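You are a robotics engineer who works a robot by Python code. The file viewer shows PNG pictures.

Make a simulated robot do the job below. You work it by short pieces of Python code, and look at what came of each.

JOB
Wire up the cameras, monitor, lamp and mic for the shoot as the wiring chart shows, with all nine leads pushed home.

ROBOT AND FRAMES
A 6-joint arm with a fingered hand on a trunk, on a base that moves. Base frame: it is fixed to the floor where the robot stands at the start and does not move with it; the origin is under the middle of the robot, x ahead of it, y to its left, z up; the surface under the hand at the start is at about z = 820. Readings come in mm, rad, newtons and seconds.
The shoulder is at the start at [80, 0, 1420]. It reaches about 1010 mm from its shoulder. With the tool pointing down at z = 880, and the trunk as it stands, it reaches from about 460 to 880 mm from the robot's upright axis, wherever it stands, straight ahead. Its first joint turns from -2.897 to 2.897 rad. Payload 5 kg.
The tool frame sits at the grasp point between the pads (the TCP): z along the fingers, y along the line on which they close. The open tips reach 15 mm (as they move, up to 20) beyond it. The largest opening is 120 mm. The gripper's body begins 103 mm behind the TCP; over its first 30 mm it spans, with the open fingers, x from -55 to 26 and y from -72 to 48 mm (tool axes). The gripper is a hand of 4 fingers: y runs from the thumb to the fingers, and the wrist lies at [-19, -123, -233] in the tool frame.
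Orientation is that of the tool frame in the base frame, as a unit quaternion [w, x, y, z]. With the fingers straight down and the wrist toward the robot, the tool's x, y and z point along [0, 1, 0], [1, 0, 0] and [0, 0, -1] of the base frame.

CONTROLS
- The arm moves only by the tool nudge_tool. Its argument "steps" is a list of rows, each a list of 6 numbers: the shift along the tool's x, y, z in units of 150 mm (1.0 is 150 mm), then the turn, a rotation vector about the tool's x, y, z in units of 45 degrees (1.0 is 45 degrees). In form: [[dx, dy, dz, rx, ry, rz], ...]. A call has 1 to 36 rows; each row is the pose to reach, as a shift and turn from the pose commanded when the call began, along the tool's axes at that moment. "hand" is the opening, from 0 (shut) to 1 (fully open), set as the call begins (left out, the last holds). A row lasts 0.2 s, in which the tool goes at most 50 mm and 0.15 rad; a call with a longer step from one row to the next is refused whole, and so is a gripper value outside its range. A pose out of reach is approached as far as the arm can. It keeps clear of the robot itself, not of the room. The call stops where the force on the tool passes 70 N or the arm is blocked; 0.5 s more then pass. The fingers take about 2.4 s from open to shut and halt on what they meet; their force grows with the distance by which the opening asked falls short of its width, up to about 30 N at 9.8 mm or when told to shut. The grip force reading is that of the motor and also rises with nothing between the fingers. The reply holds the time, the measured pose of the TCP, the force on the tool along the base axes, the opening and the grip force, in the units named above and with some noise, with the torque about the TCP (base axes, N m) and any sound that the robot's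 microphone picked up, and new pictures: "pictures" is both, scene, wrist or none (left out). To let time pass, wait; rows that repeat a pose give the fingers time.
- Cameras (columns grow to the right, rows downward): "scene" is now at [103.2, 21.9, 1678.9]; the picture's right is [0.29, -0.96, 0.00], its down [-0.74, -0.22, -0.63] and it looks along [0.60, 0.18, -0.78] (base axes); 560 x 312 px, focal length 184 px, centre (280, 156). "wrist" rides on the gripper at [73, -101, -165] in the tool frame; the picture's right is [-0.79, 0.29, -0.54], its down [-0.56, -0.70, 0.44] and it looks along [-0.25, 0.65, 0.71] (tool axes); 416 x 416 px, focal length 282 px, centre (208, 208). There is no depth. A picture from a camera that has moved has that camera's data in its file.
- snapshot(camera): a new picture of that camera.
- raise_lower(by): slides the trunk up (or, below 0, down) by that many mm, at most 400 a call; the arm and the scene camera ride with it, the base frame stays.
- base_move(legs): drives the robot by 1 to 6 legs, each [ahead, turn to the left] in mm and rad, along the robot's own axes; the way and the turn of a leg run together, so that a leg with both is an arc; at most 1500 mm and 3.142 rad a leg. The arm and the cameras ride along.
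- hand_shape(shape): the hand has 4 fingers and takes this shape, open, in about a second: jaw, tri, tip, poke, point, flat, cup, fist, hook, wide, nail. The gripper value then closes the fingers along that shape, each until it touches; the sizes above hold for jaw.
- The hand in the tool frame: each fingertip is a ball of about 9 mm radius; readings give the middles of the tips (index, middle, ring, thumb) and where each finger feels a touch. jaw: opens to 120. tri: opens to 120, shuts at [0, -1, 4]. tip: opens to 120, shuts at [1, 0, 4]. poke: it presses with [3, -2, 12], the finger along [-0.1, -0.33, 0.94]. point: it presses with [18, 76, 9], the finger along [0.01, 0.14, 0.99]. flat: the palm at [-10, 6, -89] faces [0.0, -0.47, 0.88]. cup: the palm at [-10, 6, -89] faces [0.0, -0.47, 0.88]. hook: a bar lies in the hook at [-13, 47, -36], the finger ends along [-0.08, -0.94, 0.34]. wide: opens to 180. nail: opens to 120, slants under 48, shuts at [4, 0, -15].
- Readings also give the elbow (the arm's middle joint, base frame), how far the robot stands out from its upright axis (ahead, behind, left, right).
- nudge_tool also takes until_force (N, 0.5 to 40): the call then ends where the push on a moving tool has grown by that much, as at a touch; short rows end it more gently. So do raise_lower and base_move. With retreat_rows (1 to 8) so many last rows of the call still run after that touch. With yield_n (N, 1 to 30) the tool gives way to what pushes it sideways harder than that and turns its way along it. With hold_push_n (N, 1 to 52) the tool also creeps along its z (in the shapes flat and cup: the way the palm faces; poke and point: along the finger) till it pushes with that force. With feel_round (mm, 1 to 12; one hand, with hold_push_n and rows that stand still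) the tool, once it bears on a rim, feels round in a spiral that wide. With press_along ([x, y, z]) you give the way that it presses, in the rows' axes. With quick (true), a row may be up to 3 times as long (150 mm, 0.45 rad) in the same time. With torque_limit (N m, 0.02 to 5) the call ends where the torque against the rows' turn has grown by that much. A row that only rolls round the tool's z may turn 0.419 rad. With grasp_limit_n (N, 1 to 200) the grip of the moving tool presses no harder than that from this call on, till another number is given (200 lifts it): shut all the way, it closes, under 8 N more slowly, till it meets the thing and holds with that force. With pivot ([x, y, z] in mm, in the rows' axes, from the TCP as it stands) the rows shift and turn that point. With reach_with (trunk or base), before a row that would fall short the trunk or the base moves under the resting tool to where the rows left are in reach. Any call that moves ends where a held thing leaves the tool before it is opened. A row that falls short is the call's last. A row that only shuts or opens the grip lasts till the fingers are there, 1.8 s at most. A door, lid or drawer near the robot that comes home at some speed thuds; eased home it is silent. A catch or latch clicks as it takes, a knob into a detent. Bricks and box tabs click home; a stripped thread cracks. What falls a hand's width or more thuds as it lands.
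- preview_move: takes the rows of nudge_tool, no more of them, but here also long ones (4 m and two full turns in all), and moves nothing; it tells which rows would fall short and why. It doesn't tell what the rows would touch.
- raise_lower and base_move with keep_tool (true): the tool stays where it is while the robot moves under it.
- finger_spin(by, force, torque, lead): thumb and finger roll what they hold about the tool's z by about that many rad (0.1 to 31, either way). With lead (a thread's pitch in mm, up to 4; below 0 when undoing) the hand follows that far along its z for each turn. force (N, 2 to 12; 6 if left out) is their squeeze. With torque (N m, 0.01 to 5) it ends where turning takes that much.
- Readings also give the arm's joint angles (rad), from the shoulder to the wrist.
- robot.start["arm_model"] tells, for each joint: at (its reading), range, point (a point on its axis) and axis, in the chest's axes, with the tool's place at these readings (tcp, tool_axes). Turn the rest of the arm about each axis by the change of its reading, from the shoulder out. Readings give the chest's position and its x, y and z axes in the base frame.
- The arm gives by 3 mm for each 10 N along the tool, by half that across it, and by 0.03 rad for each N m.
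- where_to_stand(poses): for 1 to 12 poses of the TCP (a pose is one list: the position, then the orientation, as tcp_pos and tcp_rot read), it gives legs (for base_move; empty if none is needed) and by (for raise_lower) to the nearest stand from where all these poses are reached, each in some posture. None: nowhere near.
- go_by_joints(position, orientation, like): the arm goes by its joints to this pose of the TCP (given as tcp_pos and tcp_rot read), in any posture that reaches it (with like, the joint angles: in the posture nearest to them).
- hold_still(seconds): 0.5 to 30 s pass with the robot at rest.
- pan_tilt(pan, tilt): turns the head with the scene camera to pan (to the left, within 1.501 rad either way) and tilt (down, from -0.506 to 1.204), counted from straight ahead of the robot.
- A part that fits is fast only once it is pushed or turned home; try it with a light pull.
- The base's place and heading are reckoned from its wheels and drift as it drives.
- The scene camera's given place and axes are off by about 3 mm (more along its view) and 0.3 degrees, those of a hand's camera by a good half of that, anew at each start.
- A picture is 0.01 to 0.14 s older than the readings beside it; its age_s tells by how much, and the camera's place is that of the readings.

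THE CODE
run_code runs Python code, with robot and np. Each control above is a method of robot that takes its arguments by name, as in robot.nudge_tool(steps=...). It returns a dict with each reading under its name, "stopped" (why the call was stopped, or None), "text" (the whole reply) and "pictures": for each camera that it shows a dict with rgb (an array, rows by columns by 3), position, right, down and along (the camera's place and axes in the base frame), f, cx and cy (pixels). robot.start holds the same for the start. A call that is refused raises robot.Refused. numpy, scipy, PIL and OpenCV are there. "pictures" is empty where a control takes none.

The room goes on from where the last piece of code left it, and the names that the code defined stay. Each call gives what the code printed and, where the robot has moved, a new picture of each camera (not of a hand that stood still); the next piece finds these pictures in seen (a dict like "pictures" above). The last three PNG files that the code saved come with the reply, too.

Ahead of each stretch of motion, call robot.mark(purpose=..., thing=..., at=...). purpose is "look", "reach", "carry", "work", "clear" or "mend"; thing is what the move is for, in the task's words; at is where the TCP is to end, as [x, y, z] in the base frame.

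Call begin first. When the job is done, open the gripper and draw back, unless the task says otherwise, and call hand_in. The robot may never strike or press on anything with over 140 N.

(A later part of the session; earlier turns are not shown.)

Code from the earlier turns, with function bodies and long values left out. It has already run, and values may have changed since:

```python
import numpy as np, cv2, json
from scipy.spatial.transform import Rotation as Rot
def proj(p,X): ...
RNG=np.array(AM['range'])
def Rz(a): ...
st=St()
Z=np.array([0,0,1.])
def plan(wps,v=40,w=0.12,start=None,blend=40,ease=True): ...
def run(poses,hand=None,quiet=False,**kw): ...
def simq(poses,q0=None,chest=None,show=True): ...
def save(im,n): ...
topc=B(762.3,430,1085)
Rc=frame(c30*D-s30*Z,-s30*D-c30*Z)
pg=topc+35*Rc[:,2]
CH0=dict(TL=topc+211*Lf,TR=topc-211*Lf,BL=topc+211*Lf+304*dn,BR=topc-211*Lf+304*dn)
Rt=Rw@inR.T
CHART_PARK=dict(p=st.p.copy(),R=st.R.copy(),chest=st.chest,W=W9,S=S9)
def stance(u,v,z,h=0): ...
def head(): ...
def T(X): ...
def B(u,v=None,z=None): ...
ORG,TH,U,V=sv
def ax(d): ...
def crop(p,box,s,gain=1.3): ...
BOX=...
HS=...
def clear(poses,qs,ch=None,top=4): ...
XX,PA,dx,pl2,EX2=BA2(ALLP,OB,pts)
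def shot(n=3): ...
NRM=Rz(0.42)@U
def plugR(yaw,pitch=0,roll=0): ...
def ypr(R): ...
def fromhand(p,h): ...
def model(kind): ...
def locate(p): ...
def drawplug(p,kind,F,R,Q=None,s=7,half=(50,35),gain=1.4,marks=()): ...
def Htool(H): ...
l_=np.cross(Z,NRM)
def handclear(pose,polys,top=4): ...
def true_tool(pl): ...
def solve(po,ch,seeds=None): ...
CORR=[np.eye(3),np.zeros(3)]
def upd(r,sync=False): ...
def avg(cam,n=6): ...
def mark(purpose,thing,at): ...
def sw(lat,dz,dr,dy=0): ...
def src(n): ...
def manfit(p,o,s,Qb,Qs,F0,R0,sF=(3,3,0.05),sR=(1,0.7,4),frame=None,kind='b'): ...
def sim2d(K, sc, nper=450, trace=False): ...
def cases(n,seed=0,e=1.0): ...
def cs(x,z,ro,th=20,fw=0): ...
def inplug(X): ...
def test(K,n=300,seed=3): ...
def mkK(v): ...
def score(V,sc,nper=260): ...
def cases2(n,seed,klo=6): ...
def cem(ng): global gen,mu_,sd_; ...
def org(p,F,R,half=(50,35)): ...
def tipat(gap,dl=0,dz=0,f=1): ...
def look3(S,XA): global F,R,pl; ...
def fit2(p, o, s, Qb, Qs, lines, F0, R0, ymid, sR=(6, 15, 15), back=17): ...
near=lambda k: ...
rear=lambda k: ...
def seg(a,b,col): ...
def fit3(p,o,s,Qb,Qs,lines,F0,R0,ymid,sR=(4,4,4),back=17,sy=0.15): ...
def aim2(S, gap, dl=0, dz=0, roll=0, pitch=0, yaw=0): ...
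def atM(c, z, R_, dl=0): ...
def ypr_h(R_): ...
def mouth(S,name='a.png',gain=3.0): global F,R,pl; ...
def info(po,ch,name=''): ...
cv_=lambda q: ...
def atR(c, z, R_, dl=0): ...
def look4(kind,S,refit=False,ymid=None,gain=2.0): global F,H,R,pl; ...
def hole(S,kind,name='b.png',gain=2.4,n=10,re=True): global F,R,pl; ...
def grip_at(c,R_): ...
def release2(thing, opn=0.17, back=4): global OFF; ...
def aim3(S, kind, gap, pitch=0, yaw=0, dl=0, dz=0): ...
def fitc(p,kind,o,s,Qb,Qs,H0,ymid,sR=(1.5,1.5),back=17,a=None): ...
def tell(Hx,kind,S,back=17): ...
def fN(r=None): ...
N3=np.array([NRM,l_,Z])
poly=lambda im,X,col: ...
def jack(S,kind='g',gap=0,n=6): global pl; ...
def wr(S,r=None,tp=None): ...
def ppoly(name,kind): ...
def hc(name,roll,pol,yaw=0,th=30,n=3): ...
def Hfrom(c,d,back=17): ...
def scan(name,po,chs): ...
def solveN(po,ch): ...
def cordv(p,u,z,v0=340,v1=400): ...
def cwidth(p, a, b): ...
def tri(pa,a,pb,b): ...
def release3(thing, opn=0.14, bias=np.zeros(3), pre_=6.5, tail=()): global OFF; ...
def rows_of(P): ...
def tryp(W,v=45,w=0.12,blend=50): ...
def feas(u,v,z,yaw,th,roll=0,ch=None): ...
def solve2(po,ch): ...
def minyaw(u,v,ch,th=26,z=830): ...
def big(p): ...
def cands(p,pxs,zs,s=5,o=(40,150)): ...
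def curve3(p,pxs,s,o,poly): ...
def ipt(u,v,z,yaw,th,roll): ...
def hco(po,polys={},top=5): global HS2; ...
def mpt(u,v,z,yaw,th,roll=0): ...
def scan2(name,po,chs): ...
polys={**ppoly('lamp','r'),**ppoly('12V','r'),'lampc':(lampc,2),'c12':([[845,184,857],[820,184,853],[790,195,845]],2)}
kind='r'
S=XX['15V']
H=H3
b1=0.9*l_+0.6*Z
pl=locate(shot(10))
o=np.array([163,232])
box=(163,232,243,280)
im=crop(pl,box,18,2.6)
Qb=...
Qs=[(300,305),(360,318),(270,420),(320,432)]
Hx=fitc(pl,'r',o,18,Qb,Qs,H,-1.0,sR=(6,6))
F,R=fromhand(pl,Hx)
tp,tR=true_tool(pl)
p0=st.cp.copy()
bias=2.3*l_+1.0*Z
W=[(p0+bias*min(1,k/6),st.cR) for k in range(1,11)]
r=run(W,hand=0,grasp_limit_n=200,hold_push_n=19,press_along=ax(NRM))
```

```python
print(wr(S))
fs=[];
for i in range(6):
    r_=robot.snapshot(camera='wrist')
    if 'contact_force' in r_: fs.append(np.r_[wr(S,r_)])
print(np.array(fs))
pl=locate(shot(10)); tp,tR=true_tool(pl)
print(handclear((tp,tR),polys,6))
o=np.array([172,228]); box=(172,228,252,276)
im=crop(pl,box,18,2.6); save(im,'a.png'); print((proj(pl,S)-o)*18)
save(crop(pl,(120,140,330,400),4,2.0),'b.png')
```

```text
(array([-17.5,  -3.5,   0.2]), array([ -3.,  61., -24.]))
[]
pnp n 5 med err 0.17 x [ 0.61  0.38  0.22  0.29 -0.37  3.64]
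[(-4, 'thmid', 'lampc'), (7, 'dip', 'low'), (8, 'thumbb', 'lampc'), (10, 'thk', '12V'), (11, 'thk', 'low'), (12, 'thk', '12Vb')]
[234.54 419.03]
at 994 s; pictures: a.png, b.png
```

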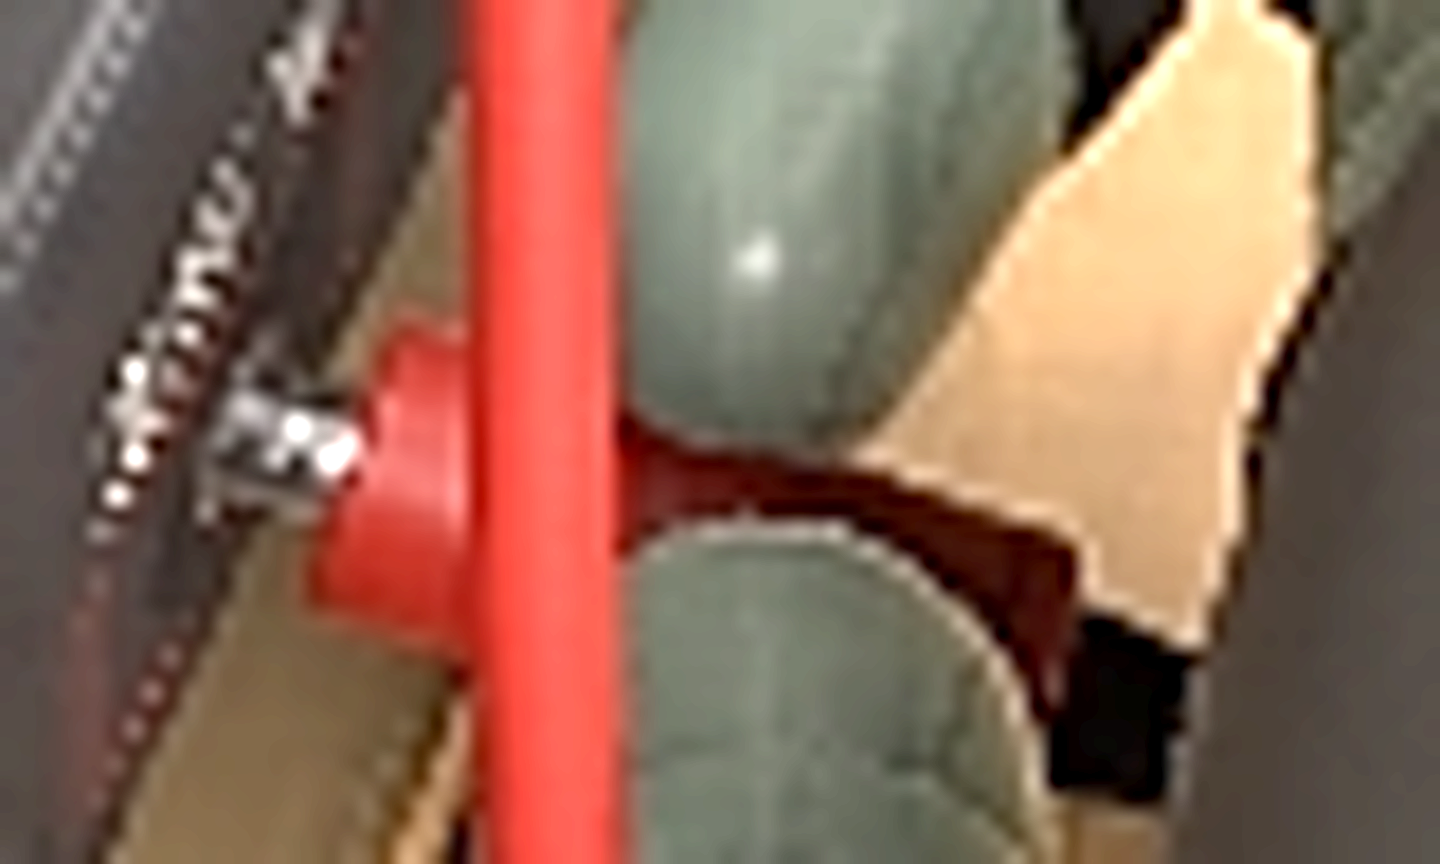

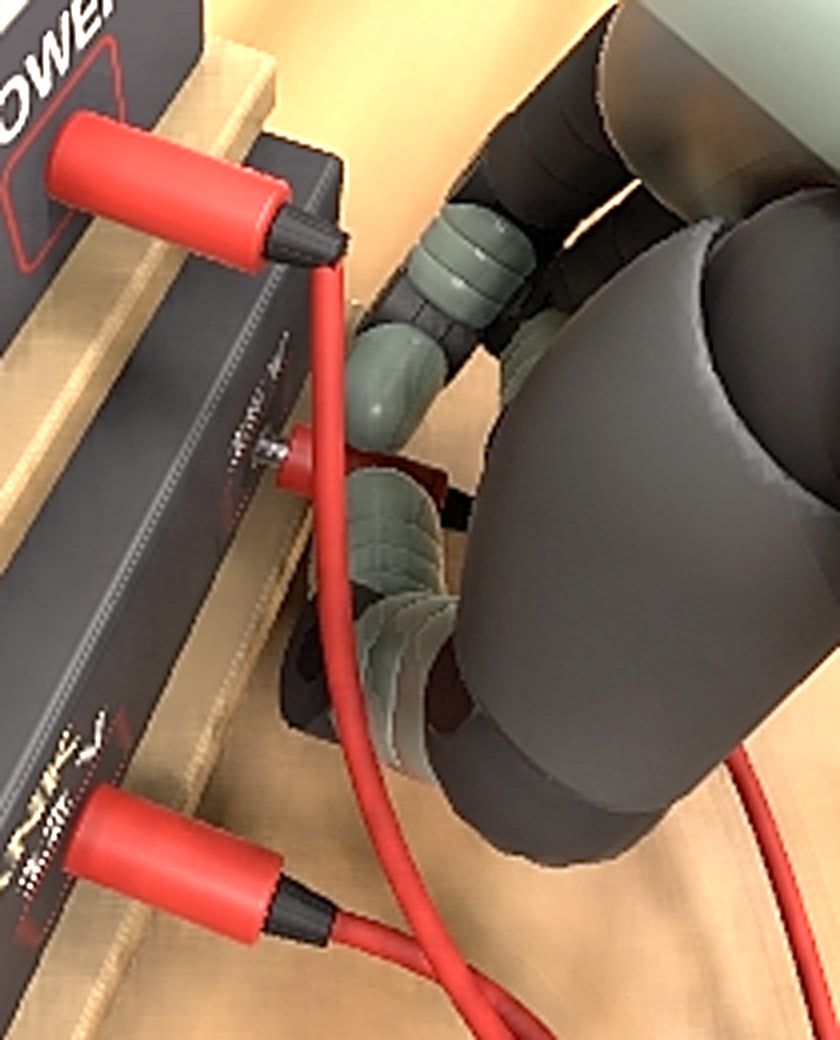

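```python
p0=st.cp.copy(); bias=1.5*l_+2.3*Z
W=[(p0+bias*min(1,k/5),st.cR) for k in range(1,9)]
mark('work','red plug of the monitor power lead into BANK 15 V',p0+5*NRM)
r=run(W,hand=0,hold_push_n=21,press_along=ax(NRM))
print(r.get('touch'), fN(r), r['fingertips'], 'snap' in r['text'])
print([l for l in r['text'].split('\n') if 'heard' in l])
jack(S,kind); print(wr(S))
```

```text
clock: 996.3 | tcp_pos: [879.9, 17.0, 848.2] | contact_force: [-21.5, -2.4, -2.9] | mean force: [-17.84, -2.89, -2.94] | ft_torque: [0.03, -0.1, -0.13] | width: 0.0 | finger_force: 30.2 | touch: [[3.3, 4.6, -7.3], -, -, [-1.6, -5.9, -9.1]] | joint angles: [0.346, 0.374, 0.0, 1.171, -0.466, -0.969, 1.536] | joints allow a turn about the tool's z of: [1.222, -0.698] | heard: snap
[[3.3, 4.6, -7.3], None, None, [-1.6, -5.9, -9.1]] [-21.1  -4.8  -2.9] [[4.5, 10.0, -12.9], [-10.7, -2.1, -69.3], [-33.1, -5.1, -78.7], [-2.1, -12.8, -17.0]] True
['heard: snap']
pnp n 3 med err 0.21 x [-0.58  0.75  0.57  1.08  1.32  2.68]
touch [[-8.9, -5.6, -1.7], None, None, [-14.5, 4.7, -1.6]] BM [-12.9   0.7   5.9]
(array([-21.1,  -4.8,  -2.9]), array([ -3.,  67., -81.]))
at 996 s; pictures: scene, wrist, a.png
```

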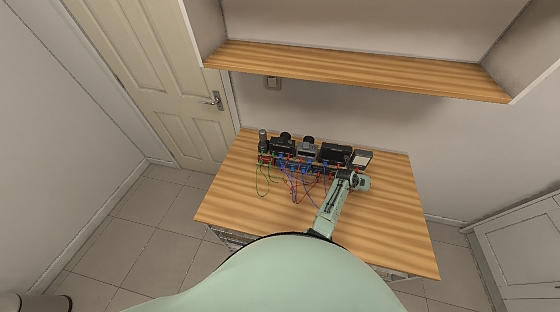

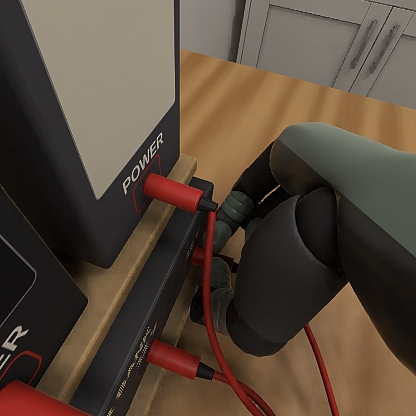

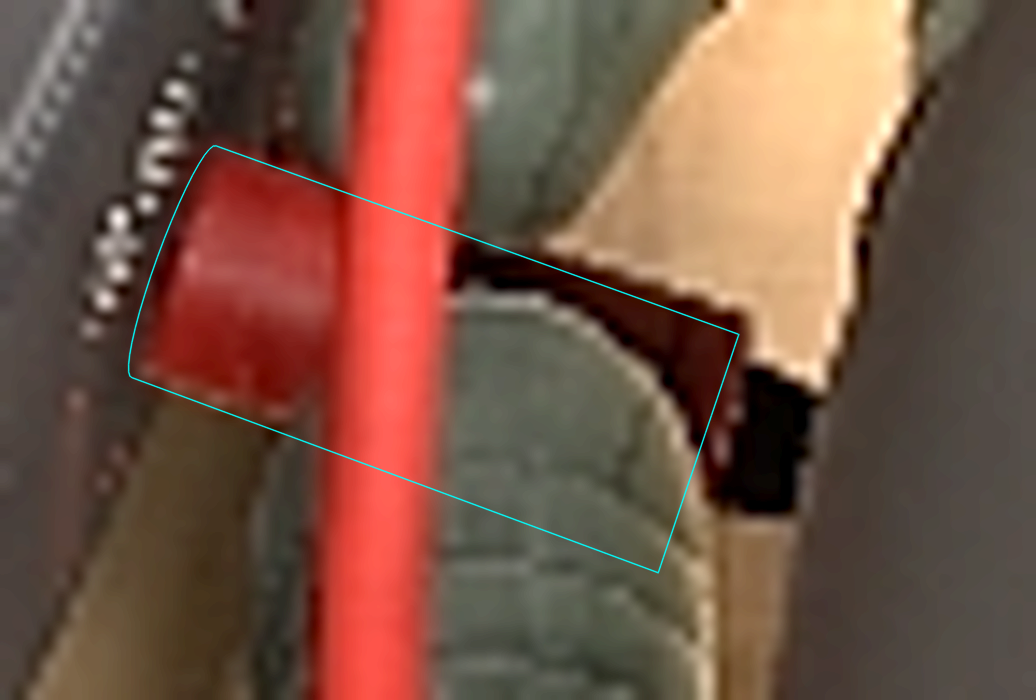

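```python
release3('red plug in BANK 15 V',opn=0.14,bias=0.8*l_+1*Z,pre_=6,tail=[-30*NRM+28*Z-6*l_,-50*NRM+42*Z-14*l_,-75*NRM+62*Z-20*l_,-92*NRM+78*Z-22*l_])
pw=locate(shot(6))
save(crop(pw,(0,0,416,416),2,1.8),'a.png')
```

```text
resync [-10.   -3.1  -2.4] force [0.4, -0.8, -0.4] None
pnp n 5 med err 0.21 x [-0.25  0.68  0.08  5.19  1.7   3.95]
at 999 s; pictures: scene, wrist, a.png
```

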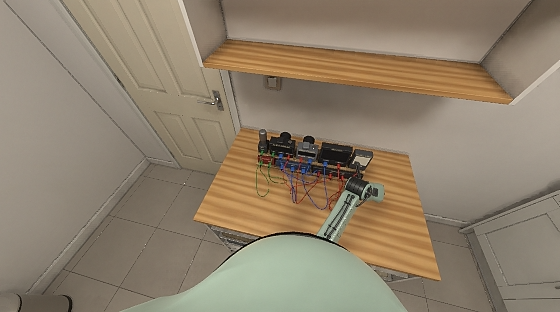

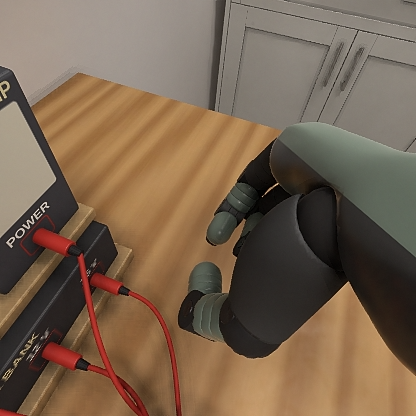

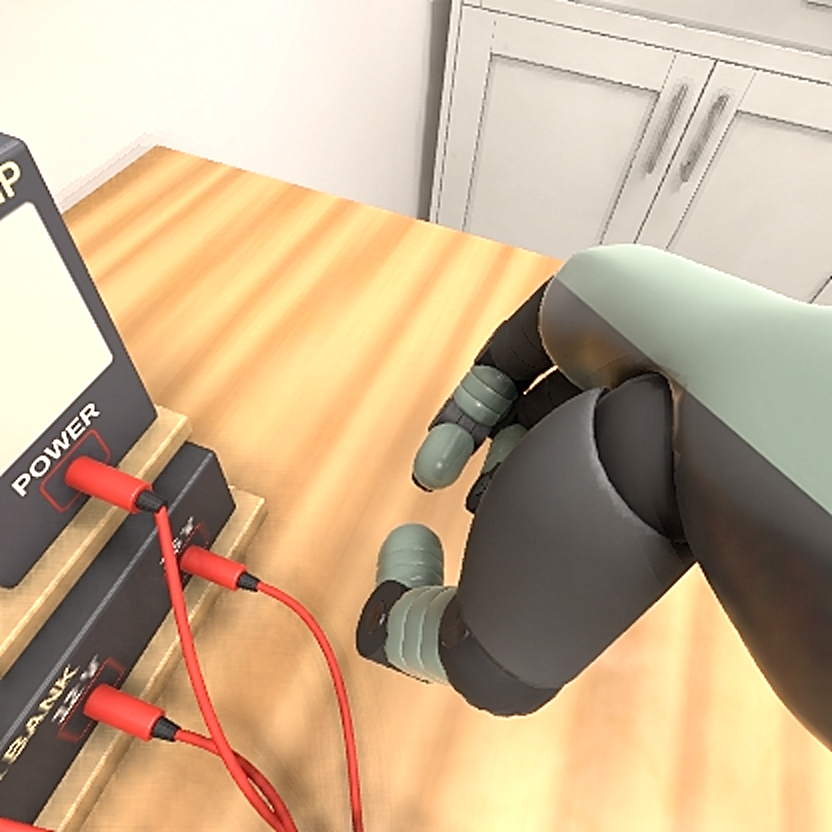

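```python
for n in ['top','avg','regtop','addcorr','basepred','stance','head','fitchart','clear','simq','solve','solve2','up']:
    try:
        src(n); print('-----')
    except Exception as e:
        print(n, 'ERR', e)
print(BOX); print(CORR)
print({k:(v if not isinstance(v,dict) else list(v.keys())) for k,v in CHART_PARK.items()} if isinstance(CHART_PARK,dict) else CHART_PARK)
SC=avg('scene',12)
save(crop(SC,(235,115,395,225),9,1.9),'a.png')
```

```text
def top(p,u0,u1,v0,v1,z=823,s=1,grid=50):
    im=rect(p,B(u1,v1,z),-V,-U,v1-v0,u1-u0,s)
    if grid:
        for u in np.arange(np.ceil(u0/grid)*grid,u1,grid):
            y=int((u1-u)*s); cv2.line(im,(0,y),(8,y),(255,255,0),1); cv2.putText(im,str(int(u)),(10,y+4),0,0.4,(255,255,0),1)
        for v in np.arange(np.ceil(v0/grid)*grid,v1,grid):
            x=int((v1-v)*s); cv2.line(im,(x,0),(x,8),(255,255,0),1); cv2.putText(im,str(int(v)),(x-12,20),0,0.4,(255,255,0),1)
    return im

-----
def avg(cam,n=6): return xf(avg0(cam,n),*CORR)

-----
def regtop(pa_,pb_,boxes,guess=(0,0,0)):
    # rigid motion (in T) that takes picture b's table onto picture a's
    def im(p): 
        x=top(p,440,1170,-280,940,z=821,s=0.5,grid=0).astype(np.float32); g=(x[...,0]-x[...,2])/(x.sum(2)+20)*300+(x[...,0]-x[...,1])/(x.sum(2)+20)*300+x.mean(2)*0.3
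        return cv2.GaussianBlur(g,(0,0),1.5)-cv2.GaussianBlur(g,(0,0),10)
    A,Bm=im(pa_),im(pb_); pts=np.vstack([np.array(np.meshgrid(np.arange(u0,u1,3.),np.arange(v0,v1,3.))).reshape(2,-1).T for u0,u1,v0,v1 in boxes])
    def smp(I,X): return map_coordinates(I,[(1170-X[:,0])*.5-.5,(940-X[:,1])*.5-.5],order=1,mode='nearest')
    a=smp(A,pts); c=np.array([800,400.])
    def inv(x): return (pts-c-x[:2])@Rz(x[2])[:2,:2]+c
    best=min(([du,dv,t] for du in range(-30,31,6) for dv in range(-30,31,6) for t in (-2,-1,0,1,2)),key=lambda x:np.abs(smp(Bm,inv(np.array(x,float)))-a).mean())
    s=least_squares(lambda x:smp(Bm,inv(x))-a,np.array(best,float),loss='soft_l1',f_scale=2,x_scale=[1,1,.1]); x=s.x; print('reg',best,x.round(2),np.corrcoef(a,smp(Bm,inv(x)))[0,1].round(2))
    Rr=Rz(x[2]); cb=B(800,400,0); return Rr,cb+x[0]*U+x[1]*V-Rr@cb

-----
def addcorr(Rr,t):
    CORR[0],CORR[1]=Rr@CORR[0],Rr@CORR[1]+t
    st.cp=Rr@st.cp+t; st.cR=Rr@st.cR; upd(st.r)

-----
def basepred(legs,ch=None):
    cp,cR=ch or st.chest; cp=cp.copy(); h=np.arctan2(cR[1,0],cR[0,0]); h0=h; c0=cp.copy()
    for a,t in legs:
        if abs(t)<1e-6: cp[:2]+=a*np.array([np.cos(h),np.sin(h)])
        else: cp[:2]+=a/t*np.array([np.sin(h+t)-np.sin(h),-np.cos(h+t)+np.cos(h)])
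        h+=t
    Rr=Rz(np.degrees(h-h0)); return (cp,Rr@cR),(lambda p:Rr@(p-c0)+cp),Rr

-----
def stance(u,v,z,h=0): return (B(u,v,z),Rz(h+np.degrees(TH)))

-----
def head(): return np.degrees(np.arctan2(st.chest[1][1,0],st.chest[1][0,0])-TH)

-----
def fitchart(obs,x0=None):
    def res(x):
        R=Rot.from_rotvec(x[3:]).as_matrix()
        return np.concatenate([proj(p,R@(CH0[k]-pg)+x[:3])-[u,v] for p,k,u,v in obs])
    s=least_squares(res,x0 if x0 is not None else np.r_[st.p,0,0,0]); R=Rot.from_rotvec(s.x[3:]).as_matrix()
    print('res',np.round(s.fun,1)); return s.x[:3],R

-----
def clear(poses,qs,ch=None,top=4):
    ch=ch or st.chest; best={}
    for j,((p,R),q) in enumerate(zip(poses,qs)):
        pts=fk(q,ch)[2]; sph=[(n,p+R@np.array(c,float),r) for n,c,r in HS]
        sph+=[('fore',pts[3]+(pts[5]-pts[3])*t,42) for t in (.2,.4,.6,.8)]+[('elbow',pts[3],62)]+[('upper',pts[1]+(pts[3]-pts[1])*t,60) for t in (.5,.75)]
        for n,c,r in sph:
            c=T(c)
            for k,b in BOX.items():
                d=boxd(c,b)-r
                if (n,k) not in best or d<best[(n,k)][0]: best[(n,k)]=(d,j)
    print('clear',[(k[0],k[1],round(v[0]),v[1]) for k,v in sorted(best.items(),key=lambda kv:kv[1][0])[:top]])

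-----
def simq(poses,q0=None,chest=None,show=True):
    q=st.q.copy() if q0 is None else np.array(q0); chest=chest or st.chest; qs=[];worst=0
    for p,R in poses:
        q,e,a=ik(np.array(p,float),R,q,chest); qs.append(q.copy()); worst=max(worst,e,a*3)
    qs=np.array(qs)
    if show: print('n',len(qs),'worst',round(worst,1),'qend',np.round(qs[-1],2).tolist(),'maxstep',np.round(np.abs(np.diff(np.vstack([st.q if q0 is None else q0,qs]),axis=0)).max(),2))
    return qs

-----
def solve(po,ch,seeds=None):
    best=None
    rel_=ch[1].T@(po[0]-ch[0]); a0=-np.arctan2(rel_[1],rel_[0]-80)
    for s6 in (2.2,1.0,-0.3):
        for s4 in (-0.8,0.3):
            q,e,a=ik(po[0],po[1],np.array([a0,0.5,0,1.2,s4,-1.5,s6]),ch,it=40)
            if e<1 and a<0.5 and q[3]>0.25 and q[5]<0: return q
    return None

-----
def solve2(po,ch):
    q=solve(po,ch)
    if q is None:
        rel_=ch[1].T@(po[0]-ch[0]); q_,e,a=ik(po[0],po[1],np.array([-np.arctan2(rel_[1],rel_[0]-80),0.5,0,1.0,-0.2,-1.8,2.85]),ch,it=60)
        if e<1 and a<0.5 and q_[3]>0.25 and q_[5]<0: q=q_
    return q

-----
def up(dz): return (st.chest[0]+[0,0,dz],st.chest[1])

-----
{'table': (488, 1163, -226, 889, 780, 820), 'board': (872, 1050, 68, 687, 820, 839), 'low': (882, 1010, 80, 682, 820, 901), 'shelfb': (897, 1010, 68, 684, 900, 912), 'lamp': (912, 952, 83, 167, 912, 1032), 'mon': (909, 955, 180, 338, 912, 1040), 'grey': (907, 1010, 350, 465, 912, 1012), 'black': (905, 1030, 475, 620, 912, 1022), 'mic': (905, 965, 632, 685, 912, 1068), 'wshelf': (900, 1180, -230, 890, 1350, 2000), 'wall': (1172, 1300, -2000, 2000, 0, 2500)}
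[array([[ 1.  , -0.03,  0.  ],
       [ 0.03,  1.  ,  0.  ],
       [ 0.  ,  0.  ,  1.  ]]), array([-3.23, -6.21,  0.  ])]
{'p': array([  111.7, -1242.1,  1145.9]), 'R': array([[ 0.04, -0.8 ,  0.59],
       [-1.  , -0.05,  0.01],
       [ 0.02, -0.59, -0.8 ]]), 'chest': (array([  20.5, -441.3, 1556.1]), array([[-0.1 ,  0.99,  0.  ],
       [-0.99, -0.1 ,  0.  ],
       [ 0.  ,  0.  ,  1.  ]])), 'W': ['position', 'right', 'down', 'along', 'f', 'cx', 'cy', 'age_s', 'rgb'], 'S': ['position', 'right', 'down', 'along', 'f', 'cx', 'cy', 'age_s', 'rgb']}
at 999 s; pictures: a.png
```

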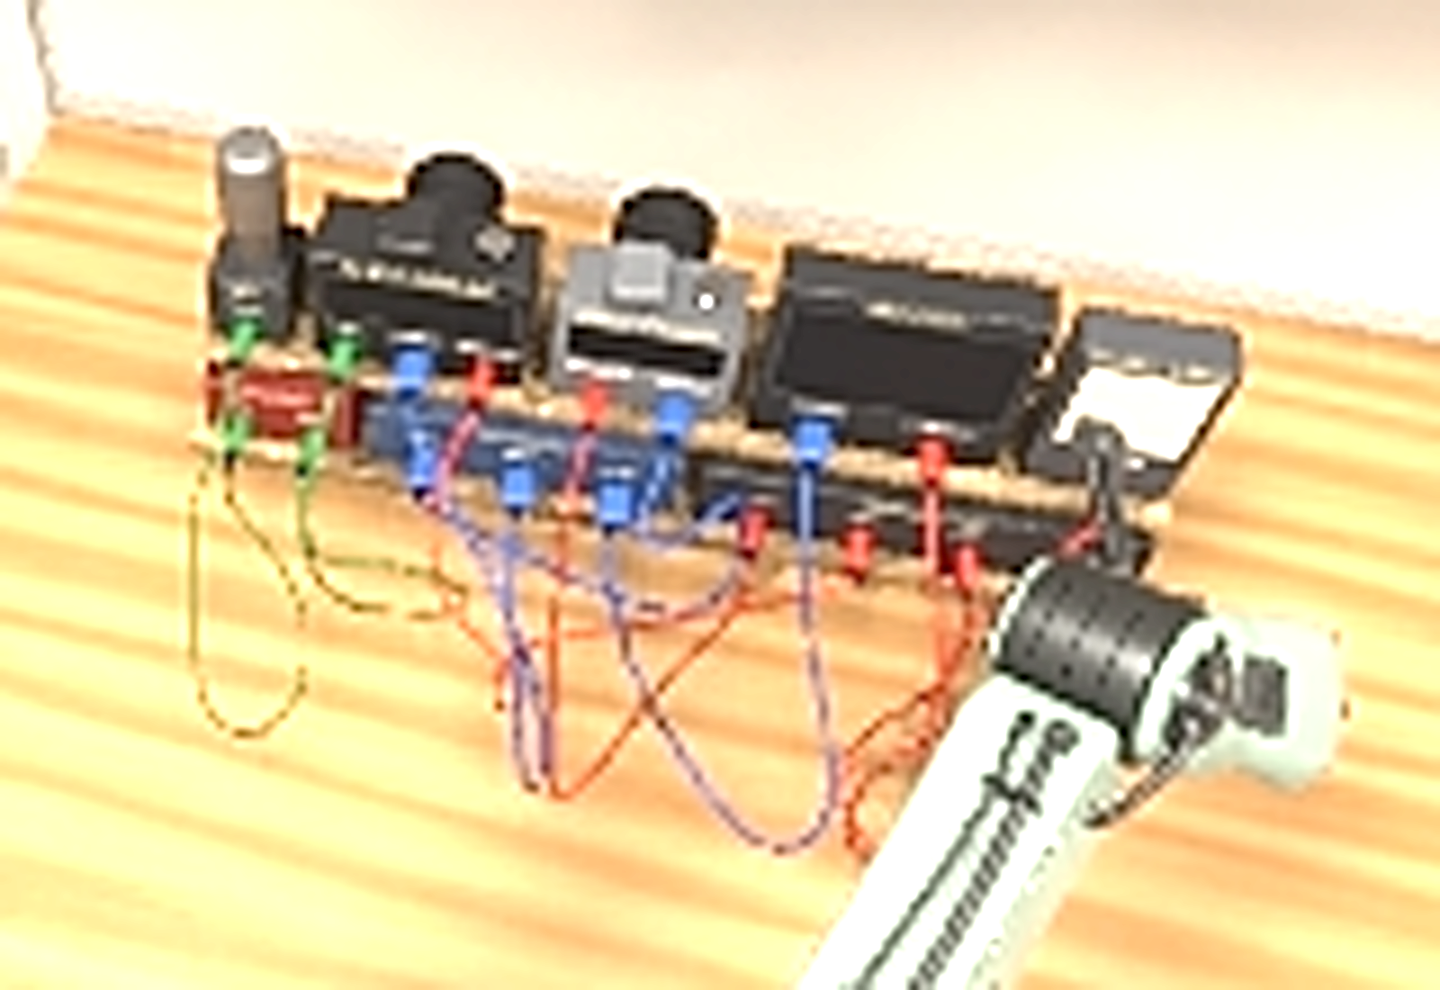

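```python
print('park T',T(CHART_PARK['p']).round(0),'chest T',T(CHART_PARK['chest'][0]).round(0),'TH',np.degrees(TH))
M_=np.array([U,V,Z]); print('R in T\n',(M_@CHART_PARK['R']).round(2)); print('Rt\n',(M_@Rt).round(2)); print('Rc\n',(M_@Rc).round(2)); print('pg',T(pg),'topc',T(topc))
print({k:T(v).round(0).tolist() for k,v in CH0.items()})
print(HS)
print('chest',T(st.chest[0]),head(),st.q, T(st.p))
save(np.hstack([crop(CHART_PARK['W'],(0,0,416,416),1.5,1.6),crop(CHART_PARK['S'],(0,0,560,312),2,1.6)]),'a.png')
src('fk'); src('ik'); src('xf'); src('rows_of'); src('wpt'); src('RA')
```

```text
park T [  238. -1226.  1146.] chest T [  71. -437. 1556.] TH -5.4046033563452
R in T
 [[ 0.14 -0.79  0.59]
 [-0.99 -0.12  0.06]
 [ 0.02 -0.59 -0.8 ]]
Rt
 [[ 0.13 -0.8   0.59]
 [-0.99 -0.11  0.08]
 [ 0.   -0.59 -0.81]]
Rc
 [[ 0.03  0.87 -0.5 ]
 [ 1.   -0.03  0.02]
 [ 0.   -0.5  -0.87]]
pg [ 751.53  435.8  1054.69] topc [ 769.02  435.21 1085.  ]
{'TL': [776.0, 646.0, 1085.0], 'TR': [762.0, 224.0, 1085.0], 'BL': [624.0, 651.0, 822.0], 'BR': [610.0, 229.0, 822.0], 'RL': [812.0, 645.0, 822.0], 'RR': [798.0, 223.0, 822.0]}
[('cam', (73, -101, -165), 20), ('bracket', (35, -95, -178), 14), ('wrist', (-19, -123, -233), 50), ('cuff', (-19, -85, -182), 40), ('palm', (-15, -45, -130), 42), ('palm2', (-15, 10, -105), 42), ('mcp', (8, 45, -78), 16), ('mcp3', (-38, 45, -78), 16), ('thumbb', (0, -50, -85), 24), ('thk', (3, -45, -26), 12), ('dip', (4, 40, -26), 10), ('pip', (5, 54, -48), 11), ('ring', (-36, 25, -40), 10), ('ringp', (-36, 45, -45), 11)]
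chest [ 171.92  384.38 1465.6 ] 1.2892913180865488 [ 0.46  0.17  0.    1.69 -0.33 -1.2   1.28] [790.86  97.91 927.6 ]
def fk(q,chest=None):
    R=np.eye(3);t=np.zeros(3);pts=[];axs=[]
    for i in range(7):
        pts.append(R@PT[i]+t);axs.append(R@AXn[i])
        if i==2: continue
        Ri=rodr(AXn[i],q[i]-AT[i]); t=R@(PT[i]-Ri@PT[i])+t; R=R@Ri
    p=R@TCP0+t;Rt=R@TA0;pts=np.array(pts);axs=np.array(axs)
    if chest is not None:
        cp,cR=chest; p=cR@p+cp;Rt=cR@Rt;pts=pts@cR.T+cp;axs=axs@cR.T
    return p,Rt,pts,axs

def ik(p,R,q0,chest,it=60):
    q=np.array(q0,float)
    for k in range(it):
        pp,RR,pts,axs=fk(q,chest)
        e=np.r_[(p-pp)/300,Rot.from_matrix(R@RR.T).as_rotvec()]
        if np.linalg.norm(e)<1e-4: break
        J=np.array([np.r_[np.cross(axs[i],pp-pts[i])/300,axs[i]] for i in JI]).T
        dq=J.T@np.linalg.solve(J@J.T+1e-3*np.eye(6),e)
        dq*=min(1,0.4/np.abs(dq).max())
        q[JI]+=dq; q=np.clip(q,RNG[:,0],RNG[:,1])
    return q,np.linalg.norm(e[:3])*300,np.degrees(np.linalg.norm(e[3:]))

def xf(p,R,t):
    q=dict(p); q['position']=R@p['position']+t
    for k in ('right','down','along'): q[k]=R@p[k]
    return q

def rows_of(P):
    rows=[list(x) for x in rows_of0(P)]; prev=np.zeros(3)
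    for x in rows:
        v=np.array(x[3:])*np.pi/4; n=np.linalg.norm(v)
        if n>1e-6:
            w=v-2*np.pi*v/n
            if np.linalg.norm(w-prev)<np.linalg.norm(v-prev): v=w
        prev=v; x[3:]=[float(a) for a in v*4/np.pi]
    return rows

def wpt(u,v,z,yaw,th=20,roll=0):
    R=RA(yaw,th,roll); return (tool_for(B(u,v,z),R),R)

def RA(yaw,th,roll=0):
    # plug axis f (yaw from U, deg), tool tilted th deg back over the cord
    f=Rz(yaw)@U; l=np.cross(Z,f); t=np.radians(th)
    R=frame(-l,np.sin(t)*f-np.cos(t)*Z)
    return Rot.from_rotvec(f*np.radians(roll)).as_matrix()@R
at 999 s; pictures: a.png
```

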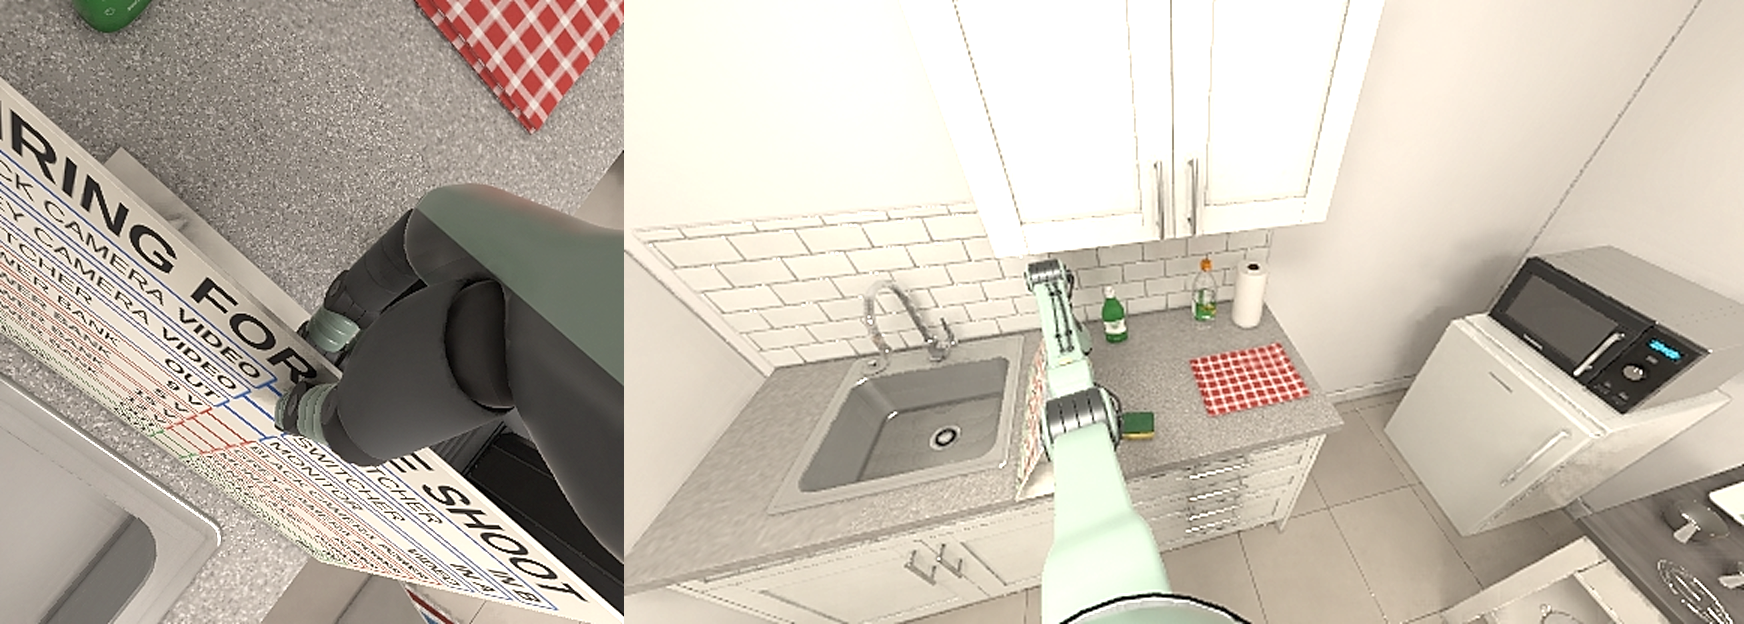

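```python
chC=stance(114,-440,1555,-94)
Rg=Rz(-7.5)@Rt   # tool square to the parked chart
pgC=CHART_PARK['p']
for nm,po in [('grasp Rt',(pgC,Rt)),('grasp sq',(pgC,Rg)),('up40',(pgC+40*Z,Rg)),('out',(pgC+60*Z+200*V,Rg)),('travel',(B(220,-990,1260),Rg))]:
    q=solve(po,chC); print(nm,None if q is None else q.round(2))
print(RNG)
for (u,v,h) in [(110,10,0),(110,10,30),(130,60,35),(150,100,40),(150,150,20),(160,250,10)]:
  for zc in (1555,1480,1420):
    ch=stance(u,v,zc,h); out=[]
    for dz in (0,60,130):
        q=solve2((B(725,430,1054+dz),Rc),ch); out.append(None if q is None else q[[0,3,5,6]].round(2).tolist())
    print((u,v,h,zc),out)
```

```text
grasp Rt [-0.2   0.97  0.    0.86 -0.01 -1.82  1.56]
grasp sq [-0.2   0.95  0.    0.9  -0.01 -1.85  1.69]
up40 [-0.2   0.98  0.    0.95 -0.02 -1.93  1.69]
out None
travel None
[[-2.86  2.86]
 [-1.15  2.16]
 [ 0.    0.  ]
 [ 0.03  2.57]
 [-2.86  2.86]
 [-2.01  2.01]
 [-3.    3.  ]]
(110, 10, 0, 1555) [[-0.63, 0.82, -1.58, 0.66], [-0.63, 0.96, -1.74, 0.65], [-0.63, 1.06, -1.9, 0.64]]
(110, 10, 0, 1480) [[-0.63, 0.99, -1.78, 0.65], [-0.63, 1.07, -1.91, 0.64], None]
(110, 10, 0, 1420) [[-0.63, 1.07, -1.91, 0.64], None, None]
(110, 10, 30, 1555) [[-0.05, 0.93, -1.63, 0.6], [-0.05, 1.05, -1.78, 0.59], [-0.05, 1.15, -1.94, 0.58]]
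(110, 10, 30, 1480) [[-0.05, 1.08, -1.82, 0.59], [-0.05, 1.15, -1.95, 0.58], None]
(110, 10, 30, 1420) [[-0.05, 1.15, -1.95, 0.58], None, None]
(130, 60, 35, 1555) [[0.1, 1.19, -1.75, 0.53], [0.1, 1.29, -1.9, 0.52], None]
(130, 60, 35, 1480) [[0.1, 1.31, -1.93, 0.52], None, None]
(130, 60, 35, 1420) [None, None, None]
(150, 100, 40, 1555) [[0.24, 1.36, -1.82, 0.48], [0.24, 1.46, -1.97, 0.47], None]
(150, 100, 40, 1480) [[0.24, 1.48, -2.0, 0.46], None, None]
(150, 100, 40, 1420) [None, None, None]
(150, 150, 20, 1555) [[-0.08, 1.47, -1.87, 0.44], None, None]
(150, 150, 20, 1480) [None, None, None]
(150, 150, 20, 1420) [None, None, None]
(160, 250, 10, 1555) [[-0.11, 1.64, -1.93, 0.3], None, None]
(160, 250, 10, 1480) [None, None, None]
(160, 250, 10, 1420) [None, None, None]
at 999 s; pictures: none, as the robot has not moved
```

```python
Ry_=lambda a:Rot.from_rotvec([0,np.radians(a),0]).as_matrix()
Rg15=Rg@Ry_(15); Rtr=Rg@Ry_(27)
ptr=B(200,-1020,1255)
for nm,po in [('grasp',(pgC,Rg15)),('up60',(pgC+60*Z,Rg15)),('out',(pgC+70*Z+200*V,Rg15)),('travel',(ptr,Rtr))]:
    q=solve(po,chC); print(nm,None if q is None else q.round(2), 'cam',T(po[0]+po[1]@np.array([73,-101,-165])).round(0),'wrist',T(po[0]+po[1]@np.array([-19,-123,-233])).round(0))
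for (u,v,h) in [(110,10,30),(130,60,35),(150,100,40)]:
    ch=stance(u,v,1555,h); out=[]
    for dz in (0,60,130,200):
        q=solve2((B(725,430,1054+dz),Rc@Ry_(15)),ch); out.append(None if q is None else q[[0,3,5,6]].round(2).tolist())
    print((u,v,h),out)
chU=(np.r_[st.chest[0][:2],1555],st.chest[1])
Mrel=chU[1]@chC[1].T
TRV=(chU[0]+Mrel@(ptr-chC[0]),Mrel@Rtr); print('travel now',T(TRV[0]).round(0),(M_@TRV[1]).round(2)); print((M_@st.cR).round(2))
```

```text
grasp [-0.23  0.76  0.    1.24 -0.06 -1.8   1.86] cam [  214. -1253.  1350.] wrist [  206. -1146.  1396.]
up60 [-0.23  0.82  0.    1.31 -0.07 -1.93  1.85] cam [  214. -1253.  1410.] wrist [  206. -1146.  1456.]
out None cam [  214. -1053.  1420.] wrist [ 206. -946. 1466.]
travel None cam [  175. -1009.  1460.] wrist [ 181. -896. 1488.]
(110, 10, 30) [[0.02, 1.14, -1.59, 0.7], [0.02, 1.25, -1.74, 0.71], [0.02, 1.34, -1.89, 0.73], None]
(130, 60, 35) [[0.18, 1.34, -1.68, 0.64], [0.18, 1.44, -1.83, 0.66], [0.18, 1.52, -1.99, 0.68], None]
(150, 100, 40) [[0.33, 1.48, -1.75, 0.59], [0.33, 1.58, -1.9, 0.61], None, None]
travel now [ 742.  523. 1255.] [[ 0.91  0.08  0.4 ]
 [-0.18 -0.8   0.57]
 [ 0.37 -0.59 -0.72]]
[[ 0.88  0.05  0.47]
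 [ 0.   -1.    0.09]
 [ 0.47 -0.08 -0.88]]
at 999 s; pictures: none, as the robot has not moved
```

```python
for tl in (15,22,30,38,46):
    row=[]
    for v,z in [(-1020,1240),(-1060,1240),(-1100,1230),(-1140,1215),(-1180,1185),(-1226,1146),(-1226,1200)]:
        q=solve2((B(225,v,z),Rg@Ry_(tl)),chC); row.append(None if q is None else (round(q[3],2),round(q[5],2)))
    print(tl,row)
```

```text
15 [None, None, None, None, (np.float64(1.51), np.float64(-1.99)), (np.float64(1.25), np.float64(-1.8)), (np.float64(1.31), np.float64(-1.92))]
22 [None, None, None, None, (np.float64(1.61), np.float64(-1.93)), (np.float64(1.36), np.float64(-1.75)), (np.float64(1.42), np.float64(-1.87))]
30 [None, None, None, (np.float64(1.87), np.float64(-1.99)), (np.float64(1.7), np.float64(-1.85)), (np.float64(1.46), np.float64(-1.67)), (np.float64(1.53), np.float64(-1.79))]
38 [None, None, (np.float64(2.07), np.float64(-1.98)), (np.float64(1.93), np.float64(-1.89)), (np.float64(1.76), np.float64(-1.75)), (np.float64(1.54), np.float64(-1.58)), (np.float64(1.61), np.float64(-1.71))]
46 [(np.float64(2.35), np.float64(-2.0)), (np.float64(2.24), np.float64(-1.95)), (np.float64(2.11), np.float64(-1.87)), (np.float64(1.97), np.float64(-1.78)), (np.float64(1.8), np.float64(-1.65)), (np.float64(1.58), np.float64(-1.48)), (np.float64(1.66), np.float64(-1.61))]
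at 999 s; pictures: none, as the robot has not moved
```

```python
chC=stance(118,-350,1555,-94)
Rtr=Rg@Ry_(44); ptr=B(190,-935,1165)
Mrel=chU[1]@chC[1].T
TRV=(chU[0]+Mrel@(ptr-chC[0]),Mrel@Rtr); print('travel now',T(TRV[0]).round(0))
from scipy.spatial.transform import Slerp
def mixR(A,B_,t): return A@Rot.from_rotvec(t*Rot.from_matrix(A.T@B_).as_rotvec()).as_matrix()
start=(st.cp+89*Z,st.cR)
P1=(B(775,300,1075),mixR(st.cR,TRV[1],0.4))
Pa=plan([P1],v=45,start=start); Pb=plan([TRV],v=45,start=P1)
qs=simq(Pa+Pb,chest=chU); print(qs[:,5].min(),qs[:,3].max()); clear(Pa+Pb,qs,ch=chU)
for po in [(pgC,Rg15),(pgC+50*Z,Rg15),(pgC+35*Z+150*V,Rg@Ry_(25)),(pgC+70*Z+100*V,Rg15)]:
    q=solve2(po,chC); print(None if q is None else q.round(2))
```

```text
travel now [ 748.  510. 1165.]
n 13 worst 0.0 qend [-0.32, 0.07, 0.0, 2.27, -0.29, -1.78, 2.15] maxstep 0.09
-1.7791766384518601 2.2681315778963653
clear [('dip', 'lamp', 121, 0), ('thk', 'mon', 122, 0), ('thk', 'lamp', 125, 0), ('dip', 'mon', 128, 2)]
[-0.2   1.1   0.    0.56 -0.06 -1.45  1.85]
[-0.2   1.11  0.    0.68 -0.06 -1.58  1.85]
[-0.26  0.57  0.    1.69 -0.13 -1.92  1.96]
[-0.22  0.81  0.    1.37 -0.07 -1.97  1.84]
at 999 s; pictures: none, as the robot has not moved
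```

```python
mark('clear','hand away from the seated leads',P1[0])
r=robot.raise_lower(by=88); upd(r); st.cp=st.cp+88*Z; print(r['stopped'],T(st.p),T(st.cp),T(st.chest[0]))
r=run(plan([P1],v=45))
CK1=locate(shot(8))
save(crop(CK1,(0,0,416,416),3,1.8),'a.png')
```

```text
None [ 791.25   98.86 1014.6 ] [ 790.     97.98 1015.58] [ 171.52  382.72 1554.4 ]
clock: 1002.1 | tcp_pos: [798.2, 213.4, 1072.8] | contact_force: [-0.2, -0.1, 1.3] | ft_torque: [0.01, -0.02, 0.03] | width: 19.8 | finger_force: 0.1 | joint angles: [0.093, 0.042, 0.0, 2.039, -0.337, -1.529, 1.644] | joints allow a turn about the tool's z of: [0.698, -3.665]
pnp n 9 med err 0.22 x [-0.12  0.04 -0.28  0.32  2.29  2.57]
at 1002 s; pictures: scene, wrist, a.png
```

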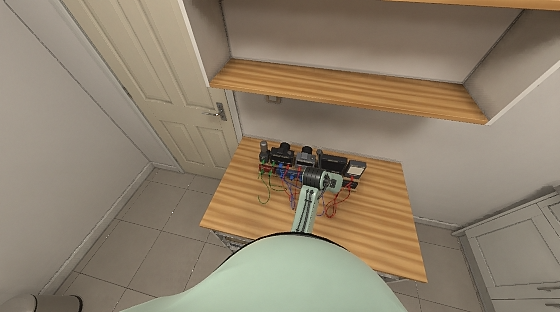

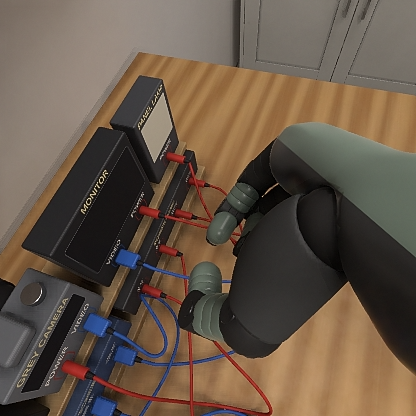

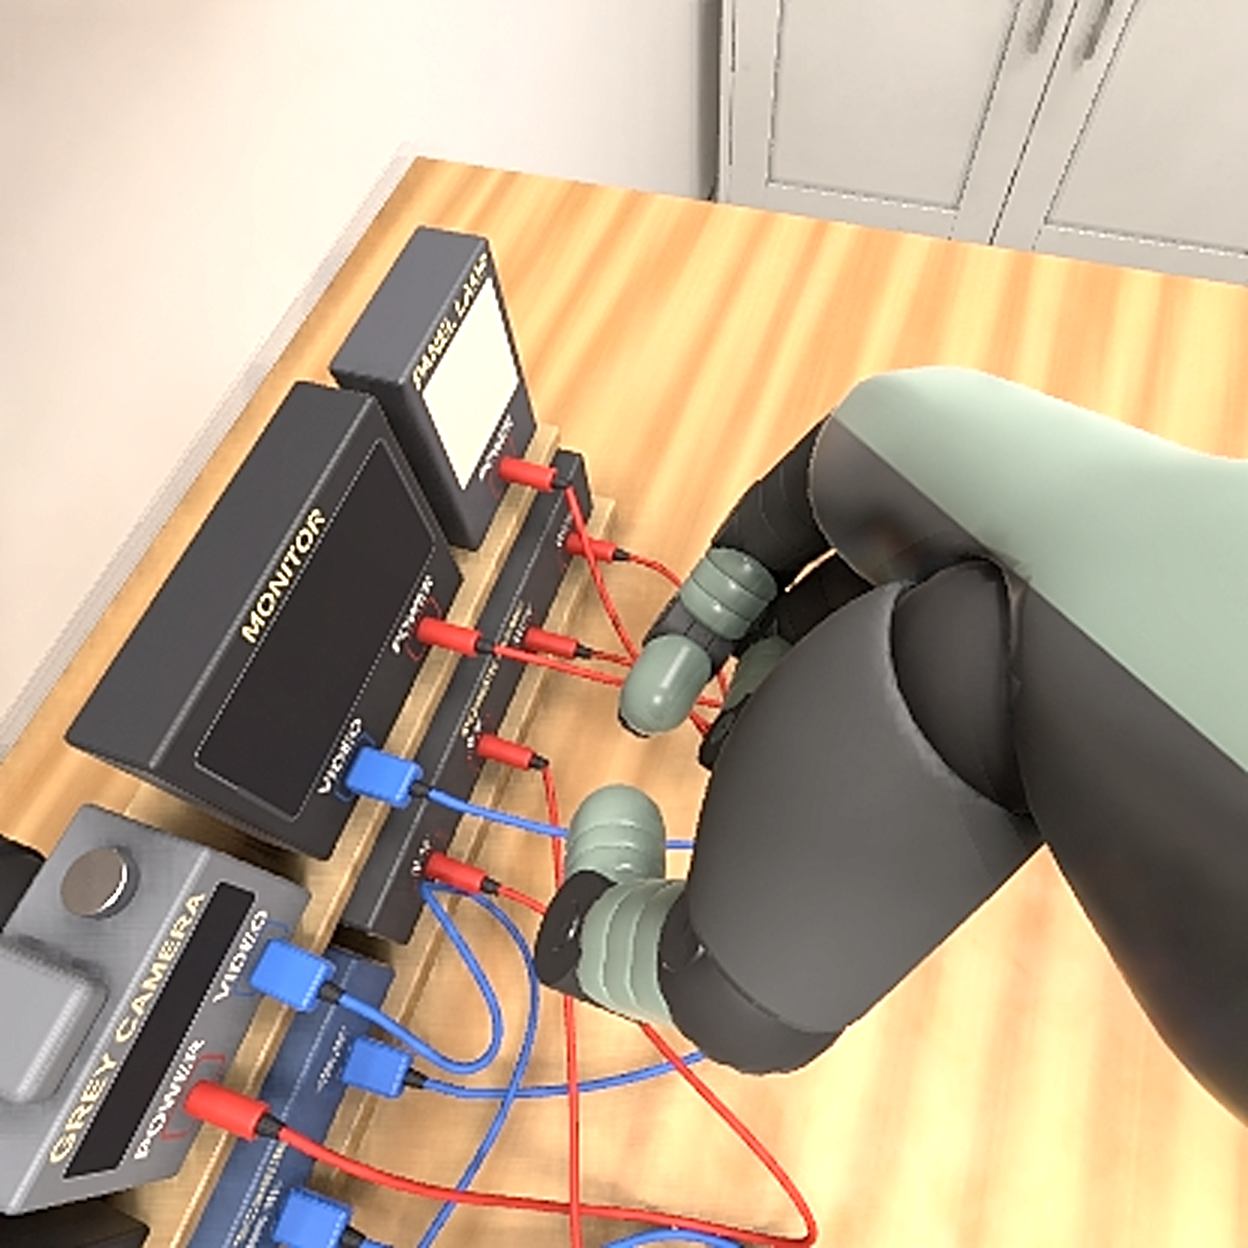

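```python
mark('reach','wiring chart (arm to travel pose)',TRV[0])
r=run(plan([TRV],v=45))
CK2=locate(shot(10))
save(crop(CK2,(0,0,416,416),3,1.8),'a.png')
KIND={'15V':'r','12V':'r','9V':'r','5V':'r','OUT':'b','INB':'b','INA':'b','pOUT':'g','pIN':'g','lamp':'r','monP':'r','monV':'b','greyV':'b','greyP':'r','blackP':'r','blackV':'b','blackM':'g','mic':'g'}
print(list(XX.keys()))
def seatview(p,names,s=8,gain=2.0,hw=22,hh=16):
    tiles=[]
    for n in names:
        S_=XX[n]; k=KIND[n]; c=proj(p,S_-12*NRM); o=np.array([int(c[0])-hw,int(c[1])-hh])
        if o[0]<0 or o[1]<0 or o[0]+2*hw>416 or o[1]+2*hh>416: continue
        im=crop(p,(o[0],o[1],o[0]+2*hw,o[1]+2*hh),s,gain)
        X=cv2.convexHull(proj(p,S_+model(k)@plugR(0.42).T).astype(np.float32))[:,0]
        cv2.polylines(im,[np.round((X-o)*s*16).astype(np.int32)],True,(255,255,0),1,cv2.LINE_AA,4); cv2.putText(im,n,(4,16),0,0.6,(255,255,255),2); tiles.append(im)
    while len(tiles)%4: tiles.append(np.zeros_like(tiles[0]))
    return np.vstack([np.hstack(tiles[i:i+4]) for i in range(0,len(tiles),4)])
save(seatview(CK1,[n for n in KIND if n in XX]),'b.png'); save(seatview(CK2,[n for n in KIND if n in XX]),'c.png')
```

```text
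clock: 1004.0 | tcp_pos: [796.0, 425.9, 1161.1] | contact_force: [-0.4, -0.3, 0.9] | ft_torque: [-0.01, -0.01, 0.0] | width: 19.8 | finger_force: 0.0 | joint angles: [-0.335, 0.063, 0.0, 2.267, -0.298, -1.766, 2.154] | joints allow a turn about the tool's z of: [0.349, -1.396]
pnp n 13 med err 0.47 x [-0.03 -0.03 -0.09 -1.58  0.28  3.13]
['12V', '15V', '5V', '9V', 'INA', 'INB', 'OUT', 'blackP', 'blackV', 'greyP', 'greyV', 'lamp', 'monP', 'monV', 'x0_160_955', 'x0_205_940', 'x0_215_886', 'x0_216_940', 'x0_240_873', 'x0_250_873', 'x0_90_955', 'x2_108_941', 'x2_112_874', 'x2_123_941', 'x2_124_874', 'x2_137_941', 'x2_166_912', 'x2_176_874', 'x2_188_874', 'x2_190_886', 'x2_84_912', 'x2_85_845', 'x2_91_953', '15V@7', '15V@-7', '12V@7', '12V@-7', 'lamp@7', 'lamp@-7', '9V@7', '9V@-7', '5V@7', '5V@-7', 'monP@7', 'monP@-7', 'monV@7', 'monV@-7', 'OUT@7', 'OUT@-7', 'INB@7', 'INB@-7', 'INA@7', 'INA@-7', 'greyV@7', 'greyV@-7', 'greyP@7', 'greyP@-7', 'blackP@7', 'blackP@-7', 'blackV@7', 'blackV@-7', 'pOUT', 'pOUT@7', 'pOUT@-7', 'pIN', 'pIN@7', 'pIN@-7', 'blackM', 'blackM@7', 'blackM@-7', 'mic', 'mic@7', 'mic@-7']
at 1004 s; pictures: scene, wrist, a.png, b.png, c.png
```

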